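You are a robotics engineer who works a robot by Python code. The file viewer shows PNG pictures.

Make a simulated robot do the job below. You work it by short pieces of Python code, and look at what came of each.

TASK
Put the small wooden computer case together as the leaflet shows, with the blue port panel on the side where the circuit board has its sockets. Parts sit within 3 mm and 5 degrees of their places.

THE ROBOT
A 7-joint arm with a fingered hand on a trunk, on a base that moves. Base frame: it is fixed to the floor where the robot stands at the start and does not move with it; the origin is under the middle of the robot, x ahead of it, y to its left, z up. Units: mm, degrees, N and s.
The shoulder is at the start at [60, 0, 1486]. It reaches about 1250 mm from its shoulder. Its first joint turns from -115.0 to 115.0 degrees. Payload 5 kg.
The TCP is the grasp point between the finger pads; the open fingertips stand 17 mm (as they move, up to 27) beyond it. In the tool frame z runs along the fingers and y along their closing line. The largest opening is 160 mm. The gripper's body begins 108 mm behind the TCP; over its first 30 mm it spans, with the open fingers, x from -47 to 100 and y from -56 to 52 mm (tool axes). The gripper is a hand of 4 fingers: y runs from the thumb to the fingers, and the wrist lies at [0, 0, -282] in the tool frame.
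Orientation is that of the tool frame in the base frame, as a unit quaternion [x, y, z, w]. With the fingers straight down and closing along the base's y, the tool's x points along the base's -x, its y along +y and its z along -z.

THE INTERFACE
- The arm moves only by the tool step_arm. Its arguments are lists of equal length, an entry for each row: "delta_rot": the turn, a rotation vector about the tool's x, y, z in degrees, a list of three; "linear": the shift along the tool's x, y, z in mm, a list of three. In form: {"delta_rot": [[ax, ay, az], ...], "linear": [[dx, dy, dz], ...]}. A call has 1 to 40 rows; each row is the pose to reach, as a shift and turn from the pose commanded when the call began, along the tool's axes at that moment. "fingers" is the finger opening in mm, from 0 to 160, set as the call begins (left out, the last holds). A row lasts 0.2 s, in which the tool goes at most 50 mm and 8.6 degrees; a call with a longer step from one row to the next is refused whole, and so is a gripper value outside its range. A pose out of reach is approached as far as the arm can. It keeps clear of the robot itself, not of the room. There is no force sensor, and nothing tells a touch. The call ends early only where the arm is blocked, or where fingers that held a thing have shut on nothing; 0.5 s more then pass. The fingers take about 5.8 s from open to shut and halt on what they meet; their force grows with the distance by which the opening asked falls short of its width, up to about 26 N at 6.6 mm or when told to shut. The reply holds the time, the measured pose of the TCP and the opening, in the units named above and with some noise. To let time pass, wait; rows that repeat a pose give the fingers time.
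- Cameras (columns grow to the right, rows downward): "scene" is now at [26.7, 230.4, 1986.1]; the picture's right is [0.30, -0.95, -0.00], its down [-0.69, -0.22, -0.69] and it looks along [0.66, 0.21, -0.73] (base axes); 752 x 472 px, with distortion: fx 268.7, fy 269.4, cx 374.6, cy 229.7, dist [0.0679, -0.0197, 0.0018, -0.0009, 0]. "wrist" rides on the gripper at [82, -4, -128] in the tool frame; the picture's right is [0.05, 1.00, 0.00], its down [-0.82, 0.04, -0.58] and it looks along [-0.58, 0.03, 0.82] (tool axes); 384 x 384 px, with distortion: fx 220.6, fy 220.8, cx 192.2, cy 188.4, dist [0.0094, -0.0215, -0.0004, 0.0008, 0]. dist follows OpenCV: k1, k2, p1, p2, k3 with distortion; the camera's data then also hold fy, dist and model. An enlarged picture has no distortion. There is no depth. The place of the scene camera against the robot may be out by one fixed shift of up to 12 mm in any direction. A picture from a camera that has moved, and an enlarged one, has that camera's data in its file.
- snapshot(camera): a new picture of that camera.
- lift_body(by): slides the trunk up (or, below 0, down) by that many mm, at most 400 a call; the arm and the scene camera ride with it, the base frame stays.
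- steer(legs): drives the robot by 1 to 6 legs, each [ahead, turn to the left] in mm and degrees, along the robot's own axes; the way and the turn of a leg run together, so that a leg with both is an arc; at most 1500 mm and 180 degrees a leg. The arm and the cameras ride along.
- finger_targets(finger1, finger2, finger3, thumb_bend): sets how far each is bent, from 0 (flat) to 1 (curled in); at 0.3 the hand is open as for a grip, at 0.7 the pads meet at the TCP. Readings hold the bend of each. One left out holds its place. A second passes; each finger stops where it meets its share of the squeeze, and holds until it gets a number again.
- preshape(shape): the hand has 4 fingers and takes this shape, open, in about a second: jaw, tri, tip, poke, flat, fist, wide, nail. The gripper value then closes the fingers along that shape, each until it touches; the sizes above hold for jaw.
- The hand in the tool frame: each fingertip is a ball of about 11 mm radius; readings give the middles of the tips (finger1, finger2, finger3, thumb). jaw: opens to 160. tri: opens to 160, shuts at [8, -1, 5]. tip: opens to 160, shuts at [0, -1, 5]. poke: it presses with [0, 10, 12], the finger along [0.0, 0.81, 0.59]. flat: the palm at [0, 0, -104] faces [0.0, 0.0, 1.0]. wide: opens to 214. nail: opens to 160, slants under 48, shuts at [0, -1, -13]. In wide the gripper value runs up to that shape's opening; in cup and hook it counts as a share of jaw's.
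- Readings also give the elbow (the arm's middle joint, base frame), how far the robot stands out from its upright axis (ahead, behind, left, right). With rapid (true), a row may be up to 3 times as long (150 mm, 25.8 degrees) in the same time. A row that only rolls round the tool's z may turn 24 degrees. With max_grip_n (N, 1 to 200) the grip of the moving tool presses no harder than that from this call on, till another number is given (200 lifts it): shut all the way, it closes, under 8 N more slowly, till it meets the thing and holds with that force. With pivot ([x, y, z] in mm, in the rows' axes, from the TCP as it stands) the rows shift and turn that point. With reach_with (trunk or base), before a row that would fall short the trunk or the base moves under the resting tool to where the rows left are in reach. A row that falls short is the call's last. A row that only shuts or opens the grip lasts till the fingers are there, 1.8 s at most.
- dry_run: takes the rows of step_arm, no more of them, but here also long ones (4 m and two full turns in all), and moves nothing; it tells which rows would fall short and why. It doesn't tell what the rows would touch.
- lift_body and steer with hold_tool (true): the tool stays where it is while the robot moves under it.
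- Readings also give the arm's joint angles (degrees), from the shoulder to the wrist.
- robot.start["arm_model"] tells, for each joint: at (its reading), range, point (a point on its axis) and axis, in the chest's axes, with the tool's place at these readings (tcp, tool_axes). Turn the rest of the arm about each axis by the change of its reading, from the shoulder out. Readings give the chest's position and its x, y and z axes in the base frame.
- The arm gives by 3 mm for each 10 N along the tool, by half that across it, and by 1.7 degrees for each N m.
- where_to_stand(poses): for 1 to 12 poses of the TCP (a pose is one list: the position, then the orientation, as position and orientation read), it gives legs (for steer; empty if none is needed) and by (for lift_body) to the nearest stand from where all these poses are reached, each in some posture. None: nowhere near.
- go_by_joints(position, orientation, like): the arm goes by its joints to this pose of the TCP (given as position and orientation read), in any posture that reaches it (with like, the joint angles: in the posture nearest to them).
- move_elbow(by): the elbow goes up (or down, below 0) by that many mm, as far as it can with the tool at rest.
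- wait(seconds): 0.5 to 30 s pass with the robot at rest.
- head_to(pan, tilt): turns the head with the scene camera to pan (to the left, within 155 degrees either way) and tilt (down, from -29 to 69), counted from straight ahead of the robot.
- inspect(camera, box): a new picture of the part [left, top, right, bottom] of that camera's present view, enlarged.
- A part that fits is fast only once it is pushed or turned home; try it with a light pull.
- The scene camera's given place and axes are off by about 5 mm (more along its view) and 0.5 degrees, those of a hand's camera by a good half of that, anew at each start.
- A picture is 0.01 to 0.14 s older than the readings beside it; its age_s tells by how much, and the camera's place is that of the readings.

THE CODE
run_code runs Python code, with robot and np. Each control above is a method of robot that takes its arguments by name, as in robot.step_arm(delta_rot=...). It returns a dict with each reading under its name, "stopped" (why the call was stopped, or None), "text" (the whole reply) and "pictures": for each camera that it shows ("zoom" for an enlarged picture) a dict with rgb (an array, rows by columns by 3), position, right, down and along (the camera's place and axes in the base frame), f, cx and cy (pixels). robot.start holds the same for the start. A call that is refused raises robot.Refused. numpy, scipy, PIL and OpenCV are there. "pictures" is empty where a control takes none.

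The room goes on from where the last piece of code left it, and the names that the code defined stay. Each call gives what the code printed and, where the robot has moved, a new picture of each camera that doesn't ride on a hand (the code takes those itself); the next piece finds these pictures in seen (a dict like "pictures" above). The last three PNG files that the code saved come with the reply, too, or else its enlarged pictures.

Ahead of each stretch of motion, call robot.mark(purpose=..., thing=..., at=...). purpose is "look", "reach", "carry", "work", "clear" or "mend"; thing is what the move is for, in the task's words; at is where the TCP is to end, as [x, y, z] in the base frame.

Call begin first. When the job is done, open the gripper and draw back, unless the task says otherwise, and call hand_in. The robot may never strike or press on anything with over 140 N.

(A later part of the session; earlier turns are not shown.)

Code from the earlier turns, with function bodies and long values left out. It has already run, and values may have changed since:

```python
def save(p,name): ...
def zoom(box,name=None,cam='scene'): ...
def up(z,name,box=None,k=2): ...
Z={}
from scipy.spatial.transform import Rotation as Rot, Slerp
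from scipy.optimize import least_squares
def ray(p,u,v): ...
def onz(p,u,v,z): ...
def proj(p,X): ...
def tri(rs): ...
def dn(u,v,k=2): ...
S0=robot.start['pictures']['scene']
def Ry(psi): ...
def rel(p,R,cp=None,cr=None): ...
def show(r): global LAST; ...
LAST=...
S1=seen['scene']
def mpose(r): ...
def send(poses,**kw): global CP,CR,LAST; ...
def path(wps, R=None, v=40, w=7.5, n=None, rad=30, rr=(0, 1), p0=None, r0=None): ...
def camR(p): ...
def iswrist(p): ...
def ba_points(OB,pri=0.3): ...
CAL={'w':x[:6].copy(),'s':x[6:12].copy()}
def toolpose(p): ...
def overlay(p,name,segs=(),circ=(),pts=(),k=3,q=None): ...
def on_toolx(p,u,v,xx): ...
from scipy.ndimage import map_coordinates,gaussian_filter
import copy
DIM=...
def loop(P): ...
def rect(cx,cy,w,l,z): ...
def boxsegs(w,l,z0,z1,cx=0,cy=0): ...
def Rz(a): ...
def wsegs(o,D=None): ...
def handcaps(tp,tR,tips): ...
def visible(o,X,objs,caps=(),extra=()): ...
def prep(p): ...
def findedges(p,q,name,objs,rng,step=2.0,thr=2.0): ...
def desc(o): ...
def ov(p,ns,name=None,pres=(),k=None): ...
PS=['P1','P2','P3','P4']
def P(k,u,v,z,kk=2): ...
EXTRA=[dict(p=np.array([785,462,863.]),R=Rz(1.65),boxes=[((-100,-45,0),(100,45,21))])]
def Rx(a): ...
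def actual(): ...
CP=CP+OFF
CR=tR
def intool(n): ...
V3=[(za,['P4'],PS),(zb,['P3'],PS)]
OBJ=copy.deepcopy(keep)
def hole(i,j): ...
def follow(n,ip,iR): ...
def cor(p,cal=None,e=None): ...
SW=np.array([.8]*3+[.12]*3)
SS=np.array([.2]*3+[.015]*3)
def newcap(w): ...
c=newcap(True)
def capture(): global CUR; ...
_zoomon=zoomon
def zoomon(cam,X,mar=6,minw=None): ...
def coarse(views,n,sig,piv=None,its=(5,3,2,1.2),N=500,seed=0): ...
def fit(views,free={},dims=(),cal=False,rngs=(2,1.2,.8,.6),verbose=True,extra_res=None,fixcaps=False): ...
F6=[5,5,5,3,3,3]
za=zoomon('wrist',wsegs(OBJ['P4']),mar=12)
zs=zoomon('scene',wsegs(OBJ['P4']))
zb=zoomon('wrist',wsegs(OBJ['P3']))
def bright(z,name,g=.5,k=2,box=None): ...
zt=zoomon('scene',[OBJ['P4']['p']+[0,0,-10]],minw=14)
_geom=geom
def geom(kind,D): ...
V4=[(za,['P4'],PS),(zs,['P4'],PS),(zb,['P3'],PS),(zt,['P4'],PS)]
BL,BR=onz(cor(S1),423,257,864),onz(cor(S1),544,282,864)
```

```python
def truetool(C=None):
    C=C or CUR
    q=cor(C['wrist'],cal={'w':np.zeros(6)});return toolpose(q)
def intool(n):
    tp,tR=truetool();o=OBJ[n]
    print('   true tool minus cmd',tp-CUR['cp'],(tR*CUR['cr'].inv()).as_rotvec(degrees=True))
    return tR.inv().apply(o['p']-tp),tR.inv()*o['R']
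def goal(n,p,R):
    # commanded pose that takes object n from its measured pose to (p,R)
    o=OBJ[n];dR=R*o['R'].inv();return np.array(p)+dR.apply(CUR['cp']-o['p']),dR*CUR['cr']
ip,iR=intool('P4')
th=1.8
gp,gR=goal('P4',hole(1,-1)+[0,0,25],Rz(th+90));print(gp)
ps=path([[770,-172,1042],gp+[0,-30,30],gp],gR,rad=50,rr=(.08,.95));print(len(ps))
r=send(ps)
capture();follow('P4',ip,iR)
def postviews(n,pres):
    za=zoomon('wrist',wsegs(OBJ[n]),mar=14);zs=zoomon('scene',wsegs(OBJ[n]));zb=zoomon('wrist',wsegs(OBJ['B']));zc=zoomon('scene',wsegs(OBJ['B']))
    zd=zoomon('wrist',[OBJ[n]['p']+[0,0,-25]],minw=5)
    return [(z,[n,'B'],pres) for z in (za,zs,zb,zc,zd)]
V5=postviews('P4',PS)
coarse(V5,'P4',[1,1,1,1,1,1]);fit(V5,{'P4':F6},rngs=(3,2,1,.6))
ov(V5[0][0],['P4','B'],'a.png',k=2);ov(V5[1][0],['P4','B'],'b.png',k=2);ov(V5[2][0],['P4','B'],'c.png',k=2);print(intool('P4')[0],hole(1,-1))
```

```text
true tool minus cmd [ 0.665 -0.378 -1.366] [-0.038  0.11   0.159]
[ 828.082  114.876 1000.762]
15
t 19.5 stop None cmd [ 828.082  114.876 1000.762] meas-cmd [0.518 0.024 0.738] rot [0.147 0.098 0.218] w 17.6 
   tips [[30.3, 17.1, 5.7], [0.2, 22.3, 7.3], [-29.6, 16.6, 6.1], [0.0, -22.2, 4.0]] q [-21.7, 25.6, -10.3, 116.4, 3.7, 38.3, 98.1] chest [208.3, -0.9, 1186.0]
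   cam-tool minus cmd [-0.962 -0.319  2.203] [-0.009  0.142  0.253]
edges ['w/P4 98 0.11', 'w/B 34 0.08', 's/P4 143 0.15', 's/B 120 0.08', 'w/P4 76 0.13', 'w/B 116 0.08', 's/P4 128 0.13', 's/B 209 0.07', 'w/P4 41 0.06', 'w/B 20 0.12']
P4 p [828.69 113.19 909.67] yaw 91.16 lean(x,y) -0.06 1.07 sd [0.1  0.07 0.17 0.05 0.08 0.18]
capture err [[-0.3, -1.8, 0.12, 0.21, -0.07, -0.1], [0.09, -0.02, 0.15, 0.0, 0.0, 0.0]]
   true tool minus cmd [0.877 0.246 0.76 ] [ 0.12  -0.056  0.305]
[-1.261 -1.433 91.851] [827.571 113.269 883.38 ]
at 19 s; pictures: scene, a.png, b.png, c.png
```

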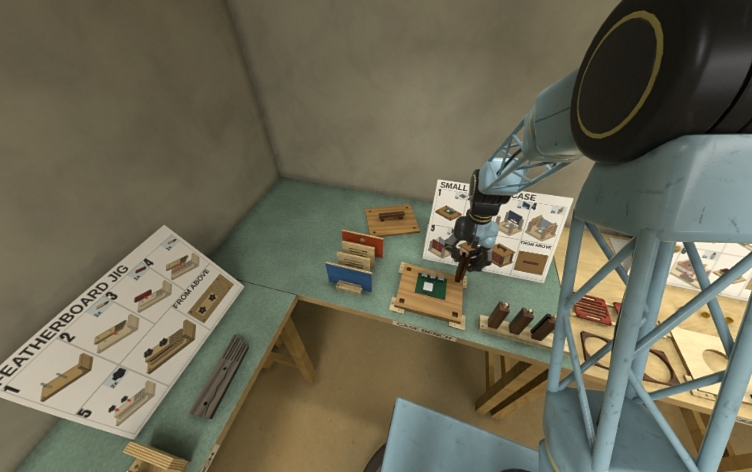

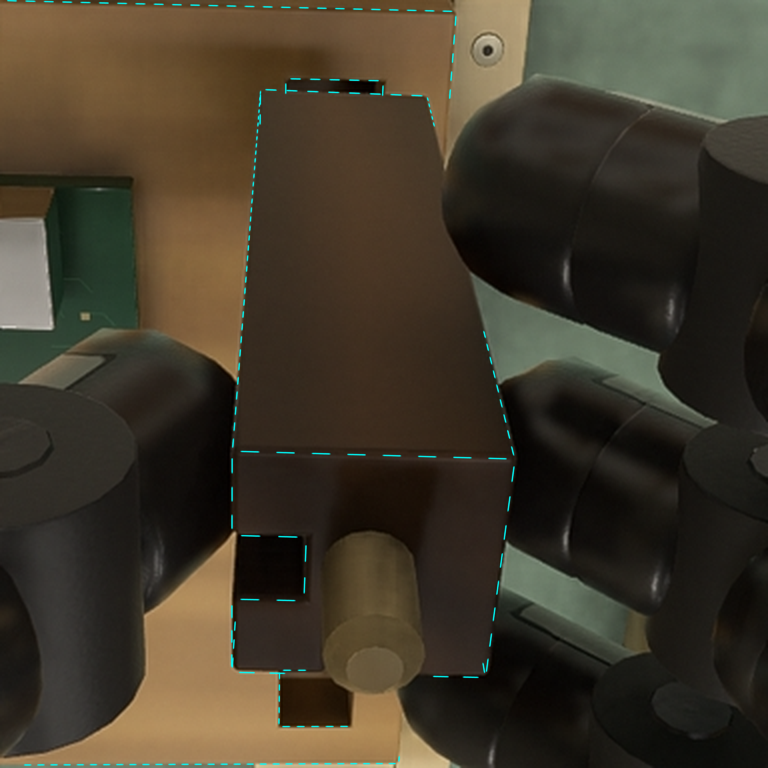

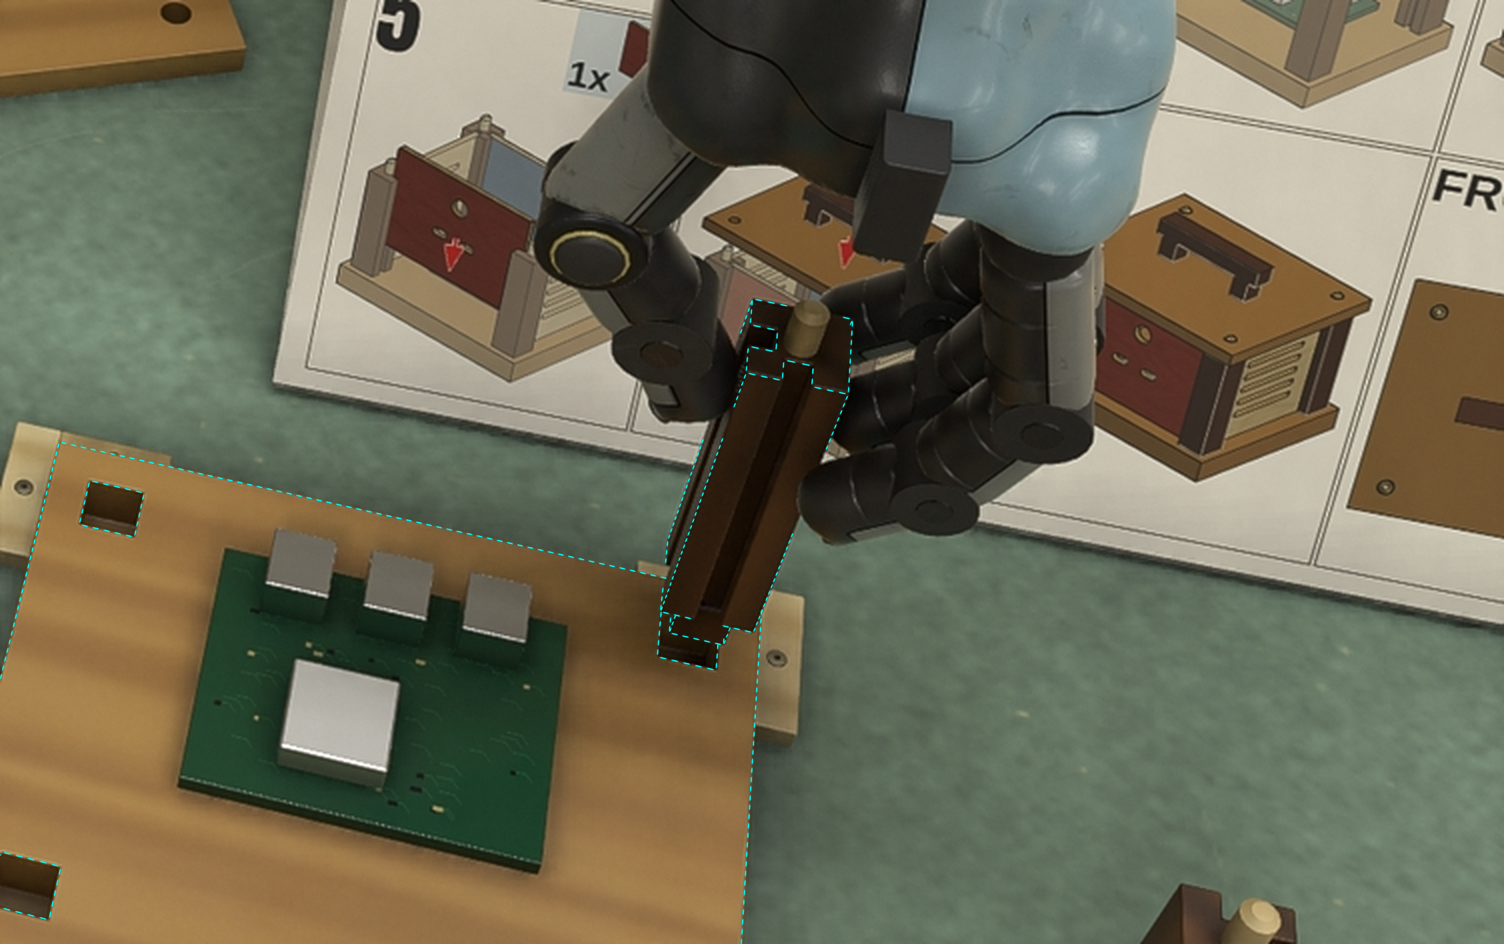

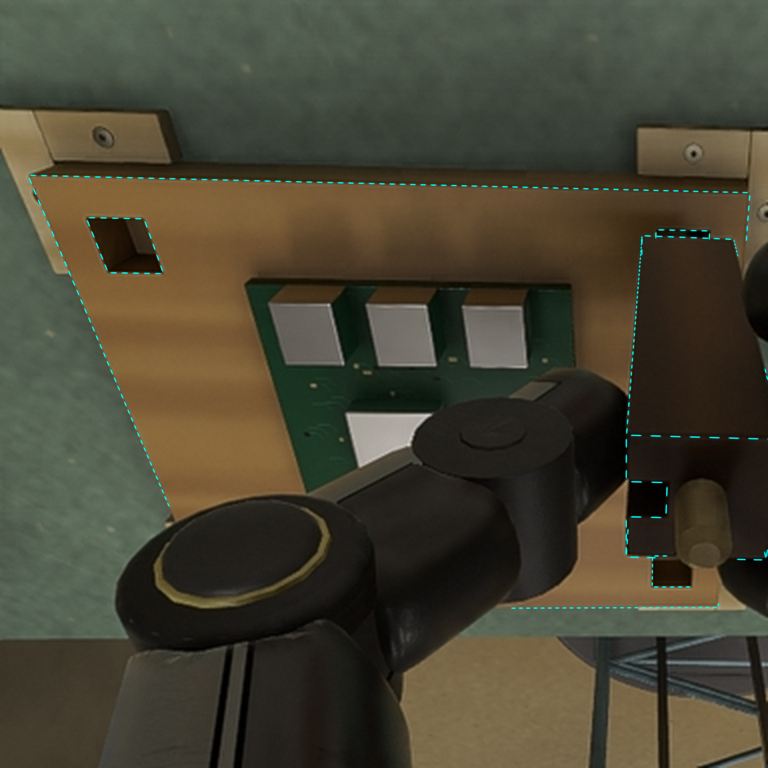

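```python
def track(n,pres,mk,sig=[1,1,1,1,1,1],pics=True,free={},pri=F6):
    global V
    ip,iR=IT[n];capture()
    OBJ[n]['p']=(CUR['tp']+CP)/2+CUR['tR'].apply(ip) if np.linalg.norm(CUR['tp']-CP)<4 else CUR['tp']+CUR['tR'].apply(ip);OBJ[n]['R']=CUR['tR']*iR
    V=mk(n,pres)
    st=[(p,[m for m in ns if m!=n],list(pr)+[n]) for p,ns,pr in V]
    fit(st,{},rngs=(3,1.5),verbose=False)
    coarse(V,n,sig);fit(V,{n:pri,**free},rngs=(1.5,1,.6))
    IT[n]=intool(n);print('   in tool',IT[n][0])
    if pics: ov(V[0][0],V[0][1],'a.png',pres,k=2);ov(V[1][0],V[1][1],'b.png',pres,k=2 if pics==2 else 1)
IT={'P4':intool('P4')}
gp,gR=goal('P4',hole(1,-1)+[0,0,18.5],Rz(th+90))
r=send(path([gp],gR,n=3))
track('P4',PS,postviews);print(OBJ['P4']['p']+OBJ['P4']['R'].apply([0,0,-16])-hole(1,-1))
```

```text
true tool minus cmd [0.877 0.246 0.76 ] [ 0.12  -0.056  0.305]
t 20.6 stop None cmd [827.064 113.24  992.986] meas-cmd [-0.364  1.16   0.614] rot [0.098 0.391 0.151] w 17.0 
   tips [[29.9, 15.9, 7.1], [0.2, 22.3, 7.3], [-29.7, 15.8, 5.8], [0.0, -22.2, 4.0]] q [-20.3, 26.1, -9.3, 116.9, 5.0, 37.3, 96.1] chest [208.5, -0.9, 1186.0]
   cam-tool minus cmd [ 0.125  1.238 -0.022] [-0.033  0.256  0.128]
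edges ['w/P4 98 0.11', 'w/B 38 0.08', 's/P4 143 0.17', 's/B 118 0.11', 'w/P4 82 0.16', 'w/B 118 0.10', 's/P4 140 0.14', 's/B 201 0.11', 'w/P4 39 0.06', 'w/B 18 0.12']
P4 p [827.12 115.72 901.28] yaw 91.71 lean(x,y) 0.21 -1.17 sd [0.09 0.08 0.16 0.05 0.08 0.18]
capture err [[0.48, 0.08, -0.71, 0.13, -0.04, -0.14], [0.16, -0.09, 0.2, 0.0, 0.01, -0.0]]
   true tool minus cmd [0.773 0.947 0.433] [0.093 0.139 0.223]
   in tool [-1.245 -3.228 92.086]
[-0.51   2.779  1.908]
at 21 s; pictures: scene, a.png, b.png
```

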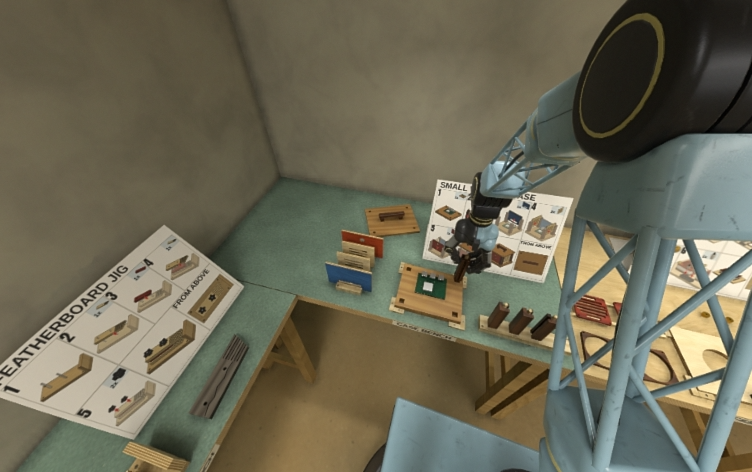

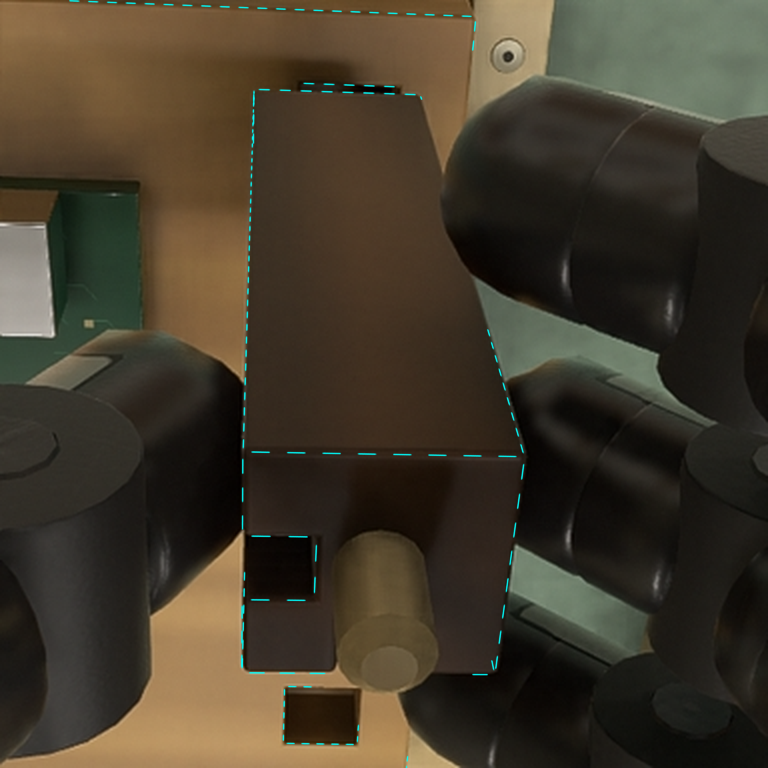

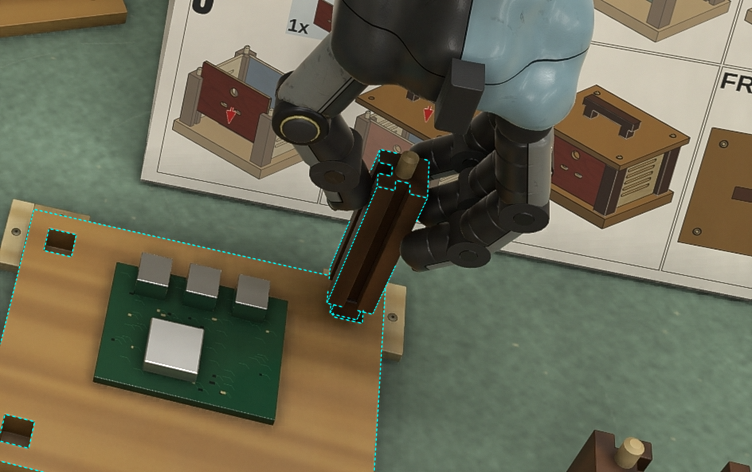

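```python
def tip(n): return OBJ[n]['p']+OBJ[n]['R'].apply([0,0,-16])
d=hole(1,-1)+[0,0,1.2]-tip('P4')
r=send(path([CP+d],n=2))
track('P4',PS,postviews);print(tip('P4')-hole(1,-1),r['bend'])
```

```text
t 21.3 stop None cmd [827.573 110.461 992.278] meas-cmd [ 0.327 -0.061  0.722] rot [0.099 0.276 0.152] w 16.9 
   tips [[29.9, 15.9, 7.1], [0.2, 22.3, 7.3], [-29.7, 15.8, 5.8], [0.0, -22.1, 3.5]] q [-19.9, 26.2, -9.3, 117.0, 5.0, 37.2, 95.7] chest [208.5, -1.0, 1186.0]
   cam-tool minus cmd [ 0.502 -0.185  0.619] [0.07  0.218 0.151]
edges ['w/P4 98 0.11', 'w/B 42 0.13', 's/P4 145 0.16', 's/B 117 0.12', 'w/P4 76 0.14', 'w/B 119 0.10', 's/P4 146 0.17', 's/B 204 0.11', 'w/P4 39 0.04', 'w/B 17 0.23']
P4 p [827.61 111.17 900.15] yaw 91.63 lean(x,y) 0.39 -0.92 sd [0.1  0.08 0.18 0.05 0.08 0.18]
capture err [[0.2, -0.85, -0.02, -0.03, -0.05, -0.13], [0.06, -0.06, 0.22, 0.0, 0.0, -0.0]]
   true tool minus cmd [ 1.148 -0.198  0.191] [0.182 0.257 0.231]
   in tool [-1.466 -2.471 92.284]
[-0.066 -1.838  0.774] [0.67, 0.64, 0.67, 0.66]
at 21 s; pictures: scene, a.png, b.png
```

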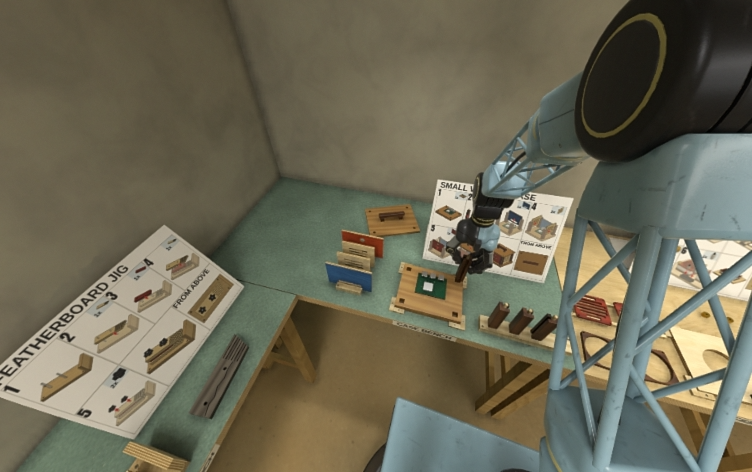

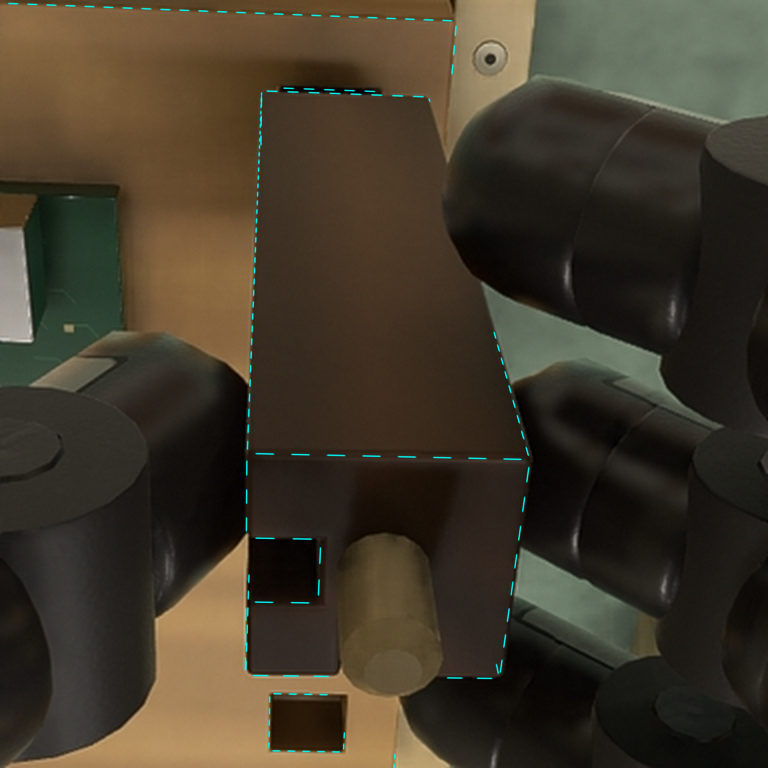

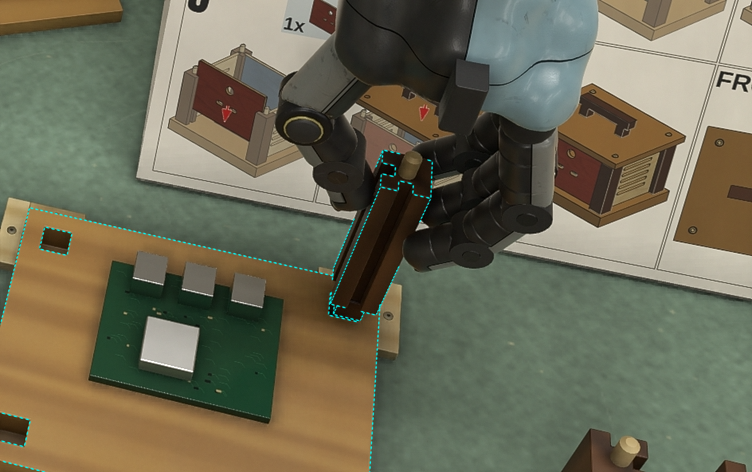

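```python
c=CP.copy()
r=send([(c+[0,1.3,-.3],CR),(c+[0,1.6,-1.8],CR),(c+[-.1,1.7,-3.8],CR),(c+[-.2,1.9,-6],CR)])
track('P4',PS,postviews,sig=[1,1,2,1,1,1]);print(tip('P4')-hole(1,-1),r['bend'])
```

```text
t 22.6 stop None cmd [827.373 112.361 986.278] meas-cmd [ 0.927 -0.061  1.122] rot [0.213 0.391 0.037] w 17.2 
   tips [[29.8, 16.3, 6.1], [0.2, 22.3, 7.3], [-30.4, 17.0, 6.4], [0.1, -22.5, 5.2]] q [-20.0, 26.7, -9.3, 117.0, 5.2, 36.7, 95.8] chest [208.5, -0.9, 1186.0]
   cam-tool minus cmd [ 0.671 -0.536  0.311] [-0.031  0.274  0.097]
edges ['w/P4 95 0.11', 'w/B 26 0.17', 's/P4 145 0.13', 's/B 119 0.08', 'w/P4 75 0.16', 'w/B 111 0.09', 's/P4 144 0.15', 's/B 199 0.08', 'w/P4 37 0.07', 'w/B 8 0.25']
P4 p [827.62 112.85 894.37] yaw 91.63 lean(x,y) 0.18 -0.61 sd [0.11 0.08 0.18 0.06 0.08 0.18]
capture err [[0.05, -0.05, -0.55, 0.03, -0.06, -0.19], [0.11, -0.02, 0.13, 0.0, 0.01, 0.0]]
   true tool minus cmd [ 1.08  -0.361  0.689] [0.131 0.258 0.216]
   in tool [-1.192 -2.495 92.56 ]
[ 0.    -0.246 -5.006] [0.67, 0.64, 0.67, 0.66]
at 23 s; pictures: scene, a.png, b.png
```

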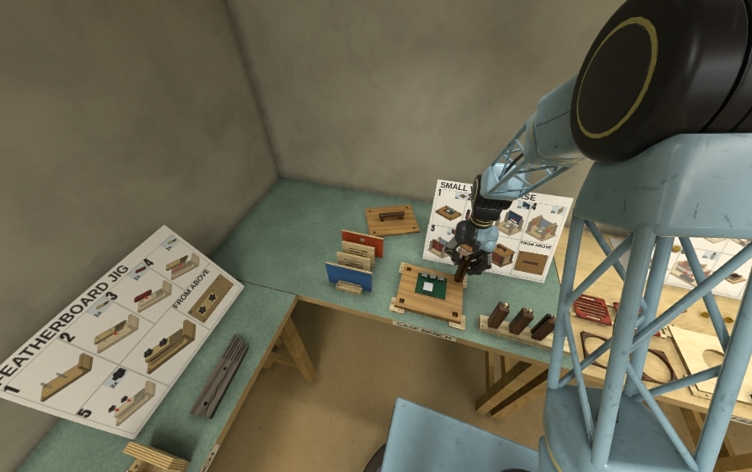

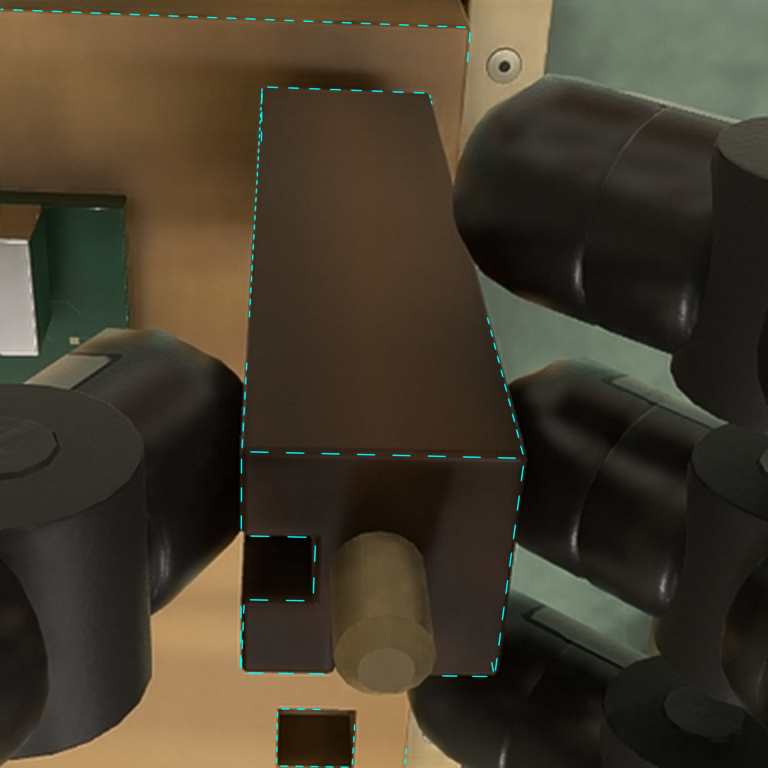

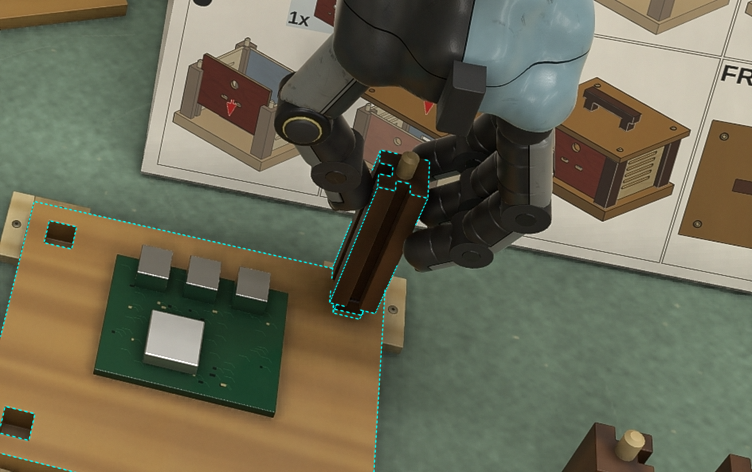

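```python
c=CP.copy()
robot.mark(purpose='work',thing='first corner post',at=list(map(float,c+[0,1,-11])))
r=send([(c+[-.2,y,-z],CR) for y,z in((.4,3),(.8,7),(1,11),(1,14),(1,16),(1,17))])
track('P4',PS,postviews,sig=[1,1,3,1,1,1]);print(OBJ['P4']['p']-hole(1,-1),r['bend'])
```

```text
t 24.3 stop None cmd [827.173 113.361 969.278] meas-cmd [-0.773  1.039  1.522] rot [0.213 0.391 0.037] w 16.1 
   tips [[29.8, 14.6, 5.4], [0.2, 22.3, 7.3], [-29.2, 15.6, 5.7], [0.1, -22.4, 3.8]] q [-20.0, 28.2, -9.0, 117.3, 5.6, 34.9, 95.7] chest [208.3, -0.9, 1186.0]
   cam-tool minus cmd [-0.157 -0.388  2.835] [0.032 0.156 0.164]
edges ['w/P4 104 0.14', 'w/B 8 0.15', 's/P4 132 0.14', 's/B 128 0.13', 'w/P4 85 0.16', 'w/B 108 0.09', 's/P4 134 0.14', 's/B 190 0.10', 'w/P4 41 0.11', 'w/B 7 0.20']
P4 p [827.77 112.95 884.06] yaw 91.53 lean(x,y) -0.24 -0.15 sd [0.1  0.09 0.17 0.06 0.08 0.19]
capture err [[-0.75, -1.25, -0.14, 0.05, 0.01, -0.1], [0.08, -0.09, 0.21, 0.01, 0.0, -0.0]]
   true tool minus cmd [1.003 0.427 2.142] [0.088 0.109 0.255]
   in tool [-1.018 -0.77  87.36 ]
[ 0.194 -0.322  0.676] [0.68, 0.64, 0.68, 0.65]
at 24 s; pictures: scene, a.png, b.png
```

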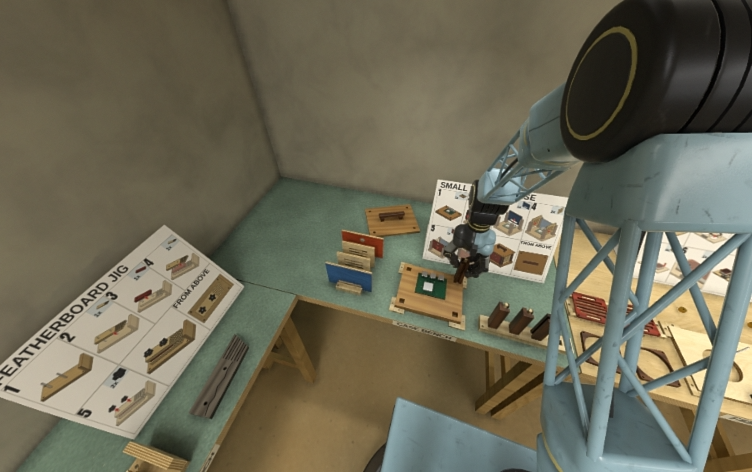

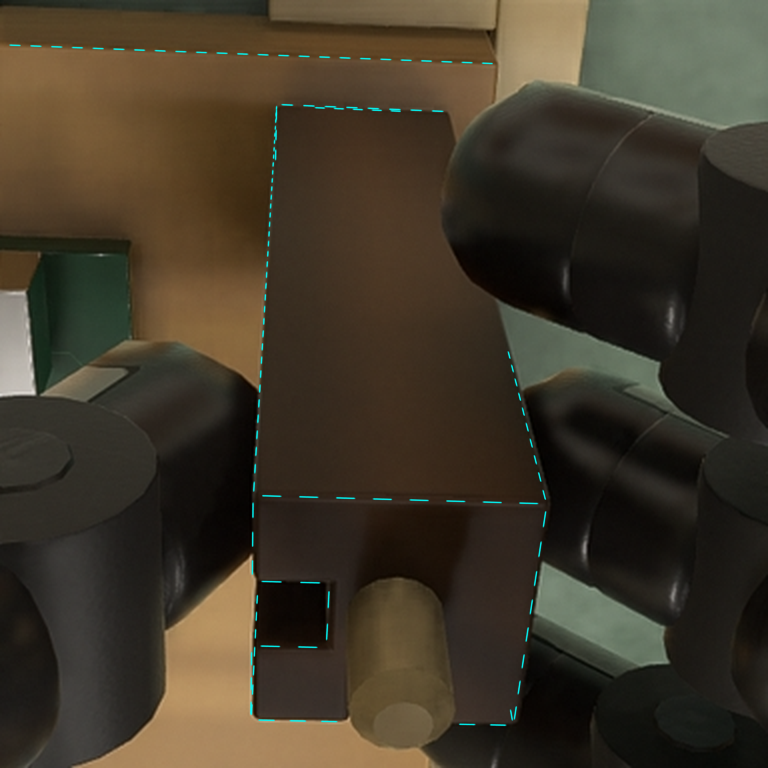

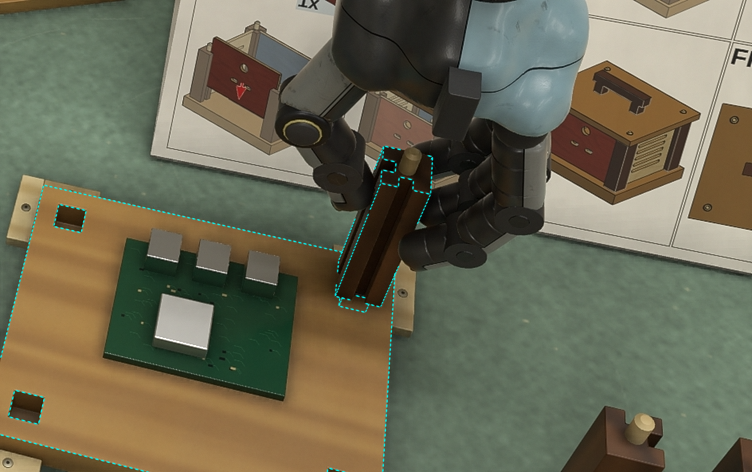

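```python
OBJ['P4']['kind']='post'
c=CP.copy()
robot.mark(purpose='work',thing='first corner post',at=list(map(float,c+[0,0,5])))
r=send([(c+[0,0,z],CR) for z in(2,4,5)])
Bk=copy.deepcopy(OBJ['B'])
track('P4',PS,postviews,sig=[1,1,3,1,1,1]);print(OBJ['P4']['p']-hole(1,-1),r['bend'])
zt=zoomon('scene',[OBJ['P4']['p']+[0,0,0]],minw=16);bright(zt,'c.png',k=1)
```

```text
t 25.4 stop None cmd [827.173 113.361 974.278] meas-cmd [ 0.027 -0.661 -0.878] rot [0.213 0.391 0.037] w 17.1 
   tips [[29.7, 14.8, 5.1], [-0.3, 22.7, 7.4], [-30.0, 14.6, 5.1], [0.1, -22.4, 3.8]] q [-20.0, 27.9, -9.1, 117.3, 5.5, 35.2, 95.7] chest [208.3, -0.9, 1186.0]
   cam-tool minus cmd [-0.025 -0.484 -1.994] [0.015 0.274 0.133]
edges ['w/P4 106 0.12', 'w/B 28 0.26', 's/P4 123 0.15', 's/B 122 0.08', 'w/P4 87 0.22', 'w/B 110 0.14', 's/P4 121 0.15', 's/B 191 0.08', 'w/P4 46 0.06', 'w/B 7 0.31']
P4 p [827.73 113.42 886.24] yaw 91.45 lean(x,y) 0.02 -1.00 sd [0.12 0.09 0.18 0.06 0.09 0.16]
capture err [[-0.16, 0.03, -1.92, 0.1, -0.06, -0.12], [0.1, -0.02, 0.12, 0.0, 0.0, 0.0]]
   true tool minus cmd [ 1.241 -0.016 -0.55 ] [0.142 0.188 0.198]
   in tool [-1.147 -1.608 87.469]
[0.162 0.15  2.859] [0.68, 0.64, 0.68, 0.65]
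at 25 s; pictures: scene, a.png, b.png, c.png
```

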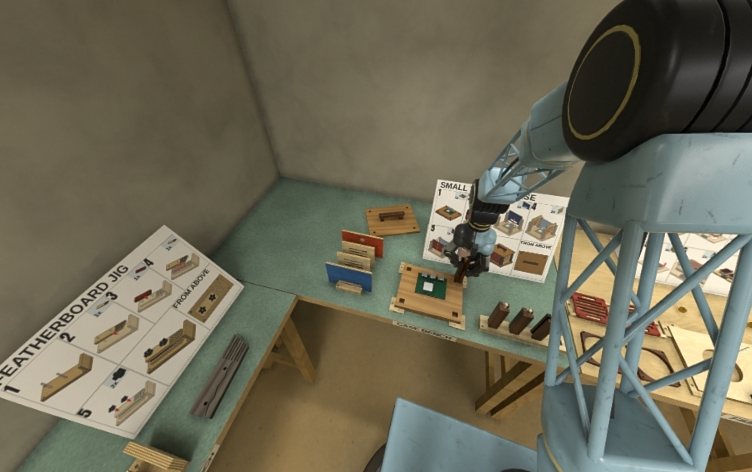

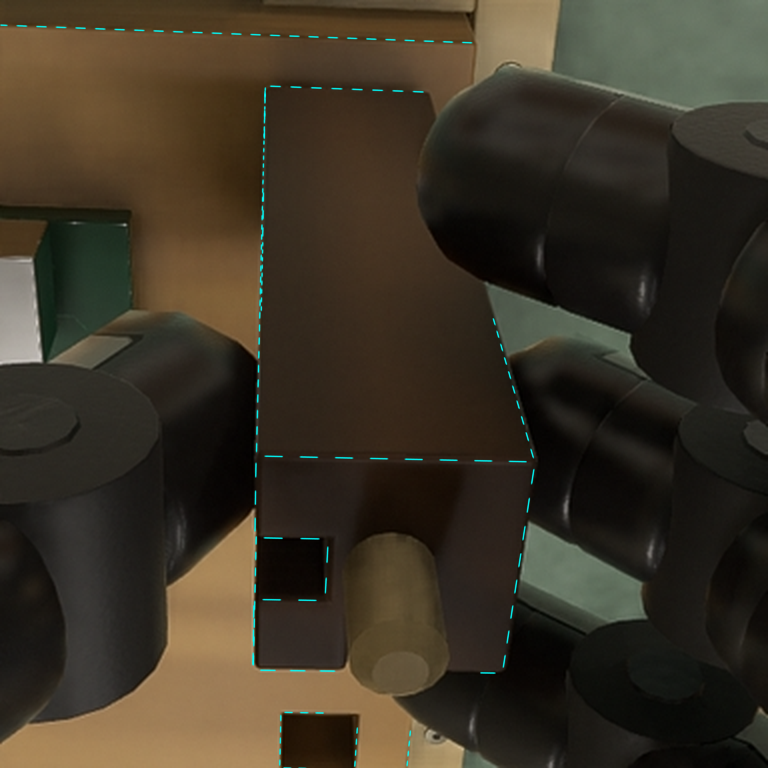

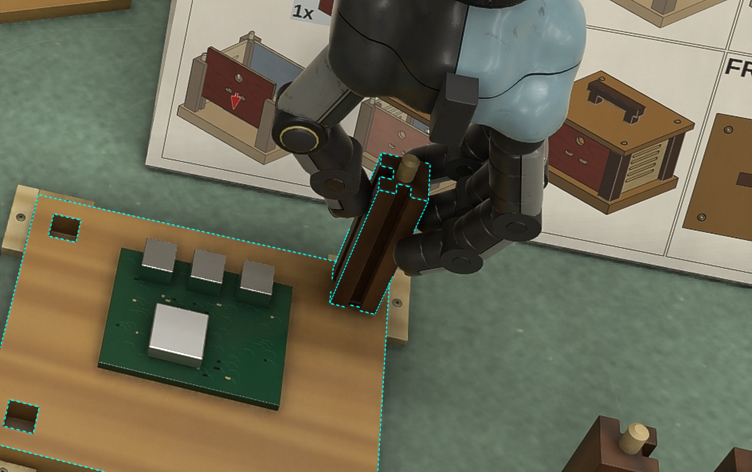

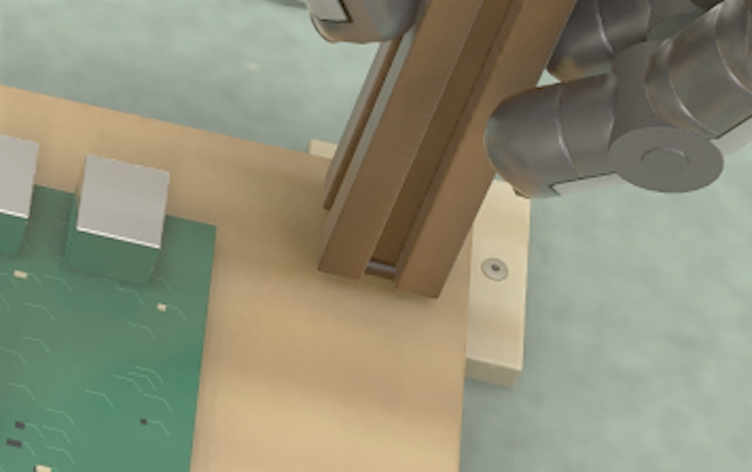

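```python
c=CP.copy()
robot.mark(purpose='work',thing='first corner post',at=list(map(float,c+[0,2,-4])))
r=send([(c+[0,y,-z],CR) for y,z in((.8,1),(1.5,2),(2,3),(2,3.5),(2,4))],fingers=8)
track('P4',PS,postviews,sig=[1,2,2,2,1,1]);print(OBJ['P4']['p']-hole(1,-1),r['bend'])
```

```text
t 26.6 stop None cmd [827.173 115.361 970.278] meas-cmd [ 1.027 -0.961  0.922] rot [-0.13   0.274  0.151] w 13.6 
   tips [[30.1, 5.0, 1.9], [0.4, 24.6, 7.2], [-29.5, 5.6, 1.9], [0.5, -17.3, 3.4]] q [-20.4, 28.3, -9.3, 117.2, 5.3, 34.9, 96.1] chest [208.3, -1.0, 1186.1]
   cam-tool minus cmd [-0.113  0.259  0.297] [-0.231  0.314  0.138]
edges ['w/P4 87 0.15', 'w/B 12 0.27', 's/P4 113 0.12', 's/B 124 0.11', 'w/P4 71 0.17', 'w/B 94 0.09', 's/P4 113 0.15', 's/B 189 0.10', 'w/P4 31 0.09', 'w/B 6 0.20']
P4 p [827.83 112.97 884.39] yaw 91.73 lean(x,y) -0.04 -2.10 sd [0.17 0.09 0.19 0.06 0.1  0.18]
capture err [[0.88, -0.64, -0.86, 0.1, 0.01, -0.13], [0.1, -0.07, 0.2, 0.0, 0.0, -0.0]]
   true tool minus cmd [ 1.193 -0.529  0.503] [-0.158  0.221  0.251]
   in tool [-0.98  -0.105 86.411]
[ 0.263 -0.296  1.007] [0.73, 0.62, 0.73, 0.67]
at 27 s; pictures: scene, a.png, b.png
```

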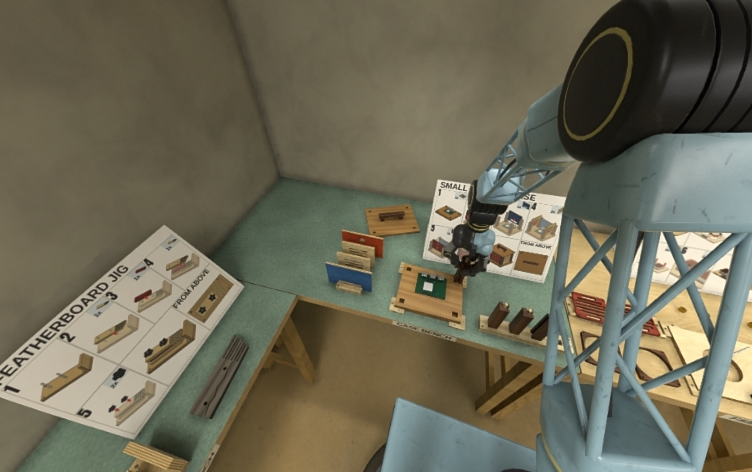

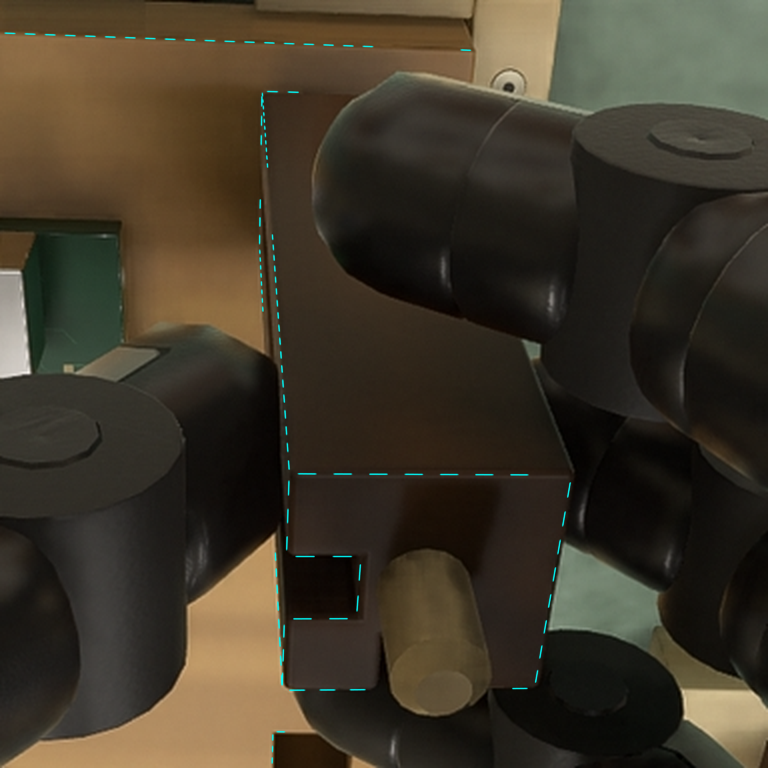

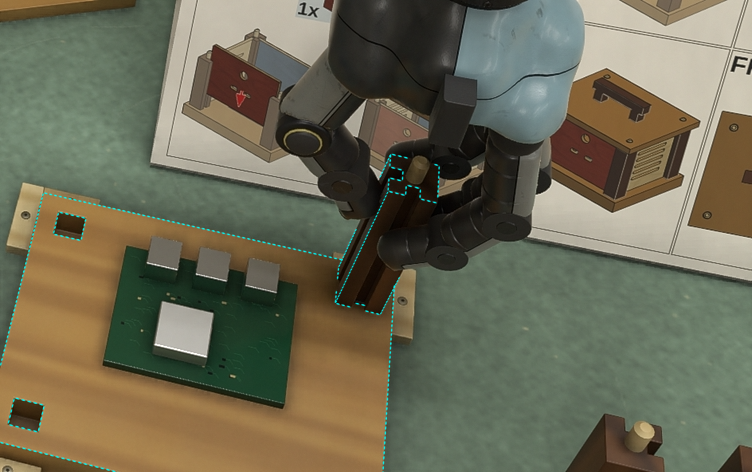

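```python
c=CP.copy()
r=send([(c+[0,y,-z],CR) for y,z in((1.5,1),(2.5,4),(2.5,7),(2.5,10),(2.5,11))])
track('P4',PS,postviews,sig=[1,2,4,2,1,1]);print(OBJ['P4']['p']-hole(1,-1),r['bend'])
```

```text
t 28.0 stop None cmd [827.173 117.861 959.278] meas-cmd [0.927 0.039 3.522] rot [-0.014  0.16   0.152] w 13.4 
   tips [[29.4, 5.9, 1.7], [0.6, 25.4, 7.9], [-29.9, 5.7, 2.5], [0.5, -17.3, 3.4]] q [-20.4, 29.1, -9.1, 117.3, 5.7, 33.9, 96.0] chest [208.1, -0.9, 1186.1]
   cam-tool minus cmd [ 0.695 -1.049  1.869] [-0.185  0.087  0.147]
edges ['w/P4 93 0.13', 'w/B 5 0.16', 's/P4 115 0.13', 's/B 130 0.09', 'w/P4 73 0.18', 'w/B 98 0.07', 's/P4 113 0.12', 's/B 189 0.07', 'w/P4 28 0.06', 'w/B 4 0.24']
P4 p [828.13 112.97 883.92] yaw 91.13 lean(x,y) -0.14 -0.10 sd [0.18 0.09 0.19 0.06 0.1  0.17]
capture err [[-0.8, 0.0, -1.35, 0.07, -0.11, -0.18], [0.08, -0.03, 0.08, 0.0, 0.01, 0.0]]
   true tool minus cmd [1.529 0.15  2.853] [0.012 0.034 0.234]
   in tool [-1.326  3.49  78.284]
[ 0.557 -0.304  0.543] [0.72, 0.62, 0.72, 0.67]
at 28 s; pictures: scene, a.png, b.png
```

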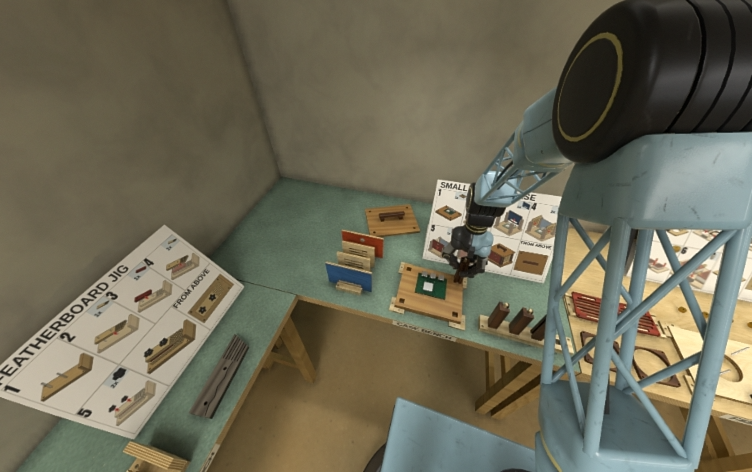

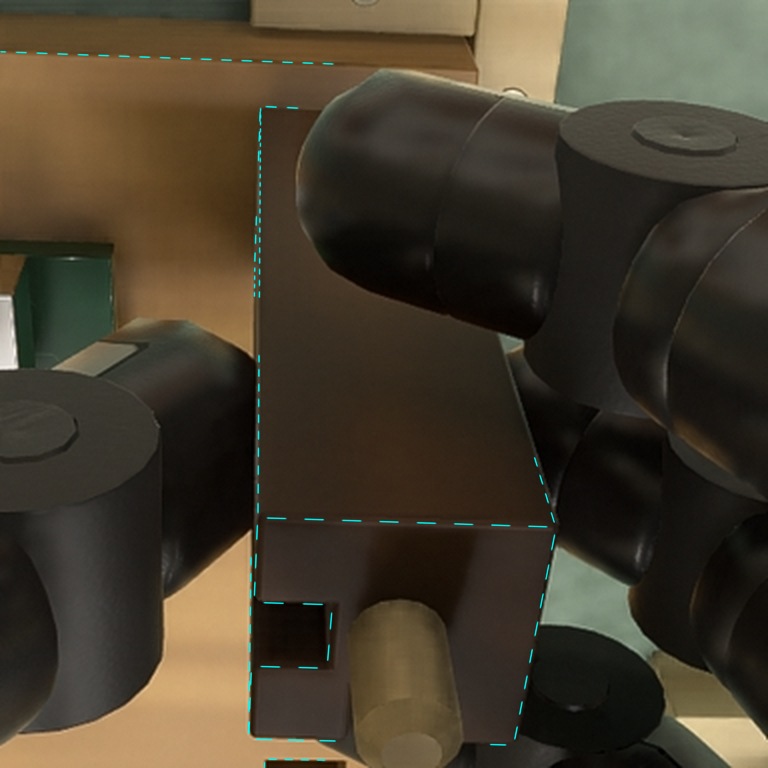

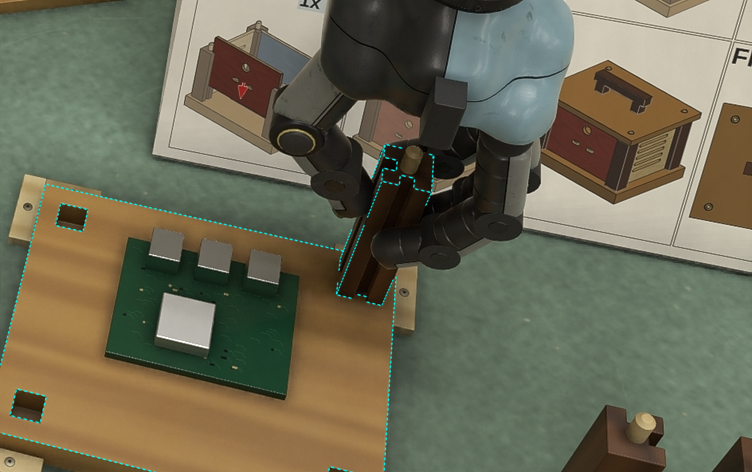

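```python
c=CP.copy()
robot.mark(purpose='work',thing='first corner post',at=list(map(float,c+[0,0,5.5])))
r=send([(c+[0,0,z],CR) for z in(2.5,4.5,5.5)])
track('P4',PS,postviews,sig=[1,1,3,1,1,1],pics=False);print(OBJ['P4']['p']-hole(1,-1),r['bend'])
zt=zoomon('scene',[OBJ['P4']['p']+[0,0,0]],minw=16);bright(zt,'c.png',k=1)
```

```text
t 28.9 stop None cmd [827.173 117.861 964.778] meas-cmd [-0.473 -0.661 -1.078] rot [-0.015  0.275  0.151] w 13.0 
   tips [[29.4, 5.9, 1.7], [0.6, 25.4, 7.9], [-29.9, 5.7, 2.5], [0.5, -17.3, 3.4]] q [-20.3, 28.9, -9.0, 117.3, 5.8, 34.2, 95.8] chest [208.4, -1.0, 1185.9]
   cam-tool minus cmd [-0.008  0.712  0.068] [-0.018  0.174  0.085]
edges ['w/P4 87 0.16', 'w/B 25 0.10', 's/P4 117 0.12', 's/B 123 0.12', 'w/P4 70 0.13', 'w/B 94 0.08', 's/P4 116 0.14', 's/B 190 0.10', 'w/P4 24 0.15', 'w/B 5 0.45']
P4 p [827.66 113.05 884.84] yaw 91.29 lean(x,y) -0.10 0.05 sd [0.16 0.09 0.19 0.06 0.1  0.18]
capture err [[0.99, -0.98, 0.13, 0.12, -0.01, -0.1], [0.08, -0.05, 0.21, 0.0, 0.0, -0.0]]
   true tool minus cmd [ 1.06  -0.194 -0.752] [0.055 0.062 0.169]
   in tool [-1.283  3.101 79.251]
[ 0.086 -0.216  1.46 ] [0.72, 0.62, 0.72, 0.67]
at 29 s; pictures: scene, c.png
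```

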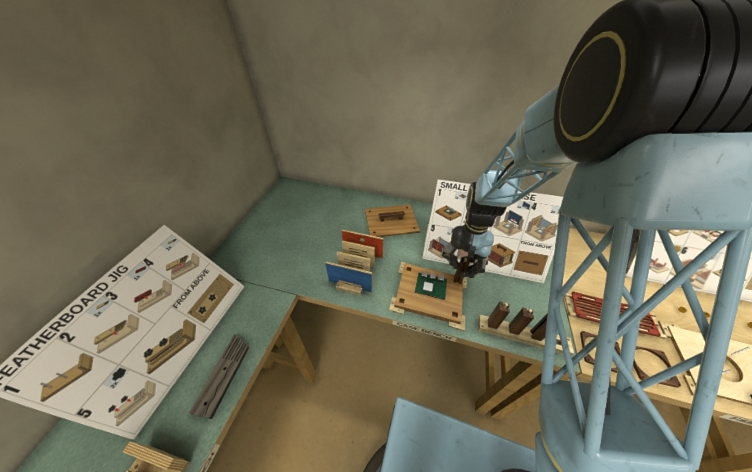

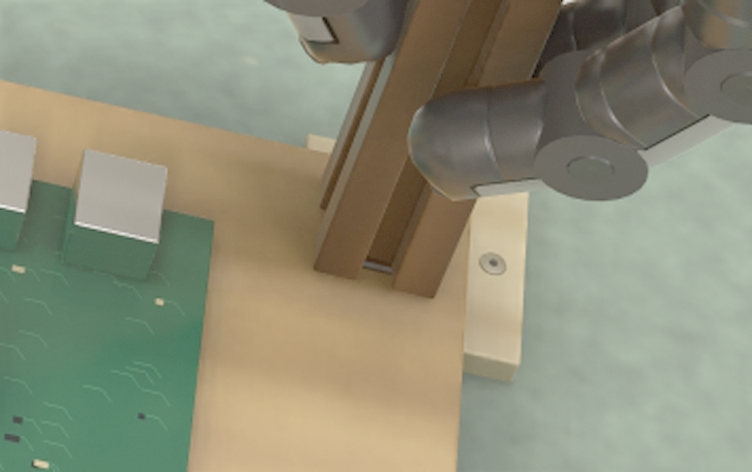

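```python
CP=CP+[0.9,0,0];c=CP.copy()
robot.mark(purpose='clear',thing='first corner post',at=list(map(float,[c[0],c[1]-4,1040])))
ps=[(c+[0,-y,-z],CR) for y,z in((.5,1.5),(2,2),(3.2,2),(3.8,2),(4,1))]
ps+=path([[c[0],c[1]-4,1040]],v=28,p0=ps[-1][0])
r=send(ps,fingers=42)
Rg=Ry(-88.4)*Rx(-2)
pg=np.array([702.0,-1.5,883.6])+[-.8,0,85]-Rg.apply([0,0,5]);print(pg)
robot.mark(purpose='reach',thing='second corner post',at=list(map(float,pg)))
r=send(path([pg+[0,0,72],pg+[0,0,30]],Rg,rad=22,rr=(0,.78)))
capture()
za=zoomon('wrist',wsegs(OBJ['P1']),mar=12);zs=zoomon('scene',[wsegs(OBJ[n]) for n in PS[:3]]);zp=zoomon('scene',wsegs(OBJ['P4']))
fit([(za,['P1'],PS),(zs,['P1'],PS),(zp,['P4','B'],PS)],{'P1':[3,3,.5,.1,.1,3],'P4':[1,1,1,.5,.5,3]},rngs=(3,2,1,.6));intool('P1')
ov(CUR['wrist'],['P1'],'a.png',k=2);ov(zp,['P4'],'b.png',k=1);
```

```text
t 31.3 stop None cmd [ 828.073  113.861 1040.   ] meas-cmd [-1.773 -0.161 -0.6  ] rot [-0.015  0.275  0.151] w 42.2 
   tips [[30.2, 31.4, 6.6], [-0.3, 31.7, 5.7], [-29.8, 30.9, 7.4], [-0.1, -33.5, 3.1]] q [-21.3, 22.3, -10.6, 115.6, 4.3, 42.4, 96.5] chest [208.4, -0.9, 1186.0]
[701.026  -1.505 973.597]
t 34.8 stop None cmd [ 701.026   -1.505 1003.597] meas-cmd [-1.126  1.005  0.603] rot [0.13  0.057 0.185] w 42.2 
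   tips [[30.2, 31.4, 6.6], [-0.3, 31.7, 5.7], [-29.8, 30.9, 7.4], [-0.1, -33.5, 3.1]] q [2.9, 12.8, 3.5, 137.0, -1.3, 28.3, -0.5] chest [208.3, -0.9, 1186.0]
   cam-tool minus cmd [-1.241  0.489  0.631] [0.044 0.047 0.174]
edges ['w/P1 140 0.08', 's/P1 113 0.06', 's/P4 142 0.05', 's/B 124 0.09']
P1 p [701.87  -1.44 882.89] yaw -88.97 lean(x,y) 0.04 0.01 sd [0.29 0.17 0.41 0.06 0.07 0.2 ]
P4 p [827.17 113.01 884.79] yaw 91.31 lean(x,y) -0.16 0.11 sd [0.59 0.17 0.78 0.09 0.16 0.3 ]
capture err [[1.0, -0.94, 0.49, 0.09, 0.01, -0.02], [0.12, -0.06, 0.03, 0.01, 0.01, -0.0]]
   true tool minus cmd [-0.245  1.255 -0.401] [0.129 0.062 0.202]
at 35 s; pictures: scene, a.png, b.png
```

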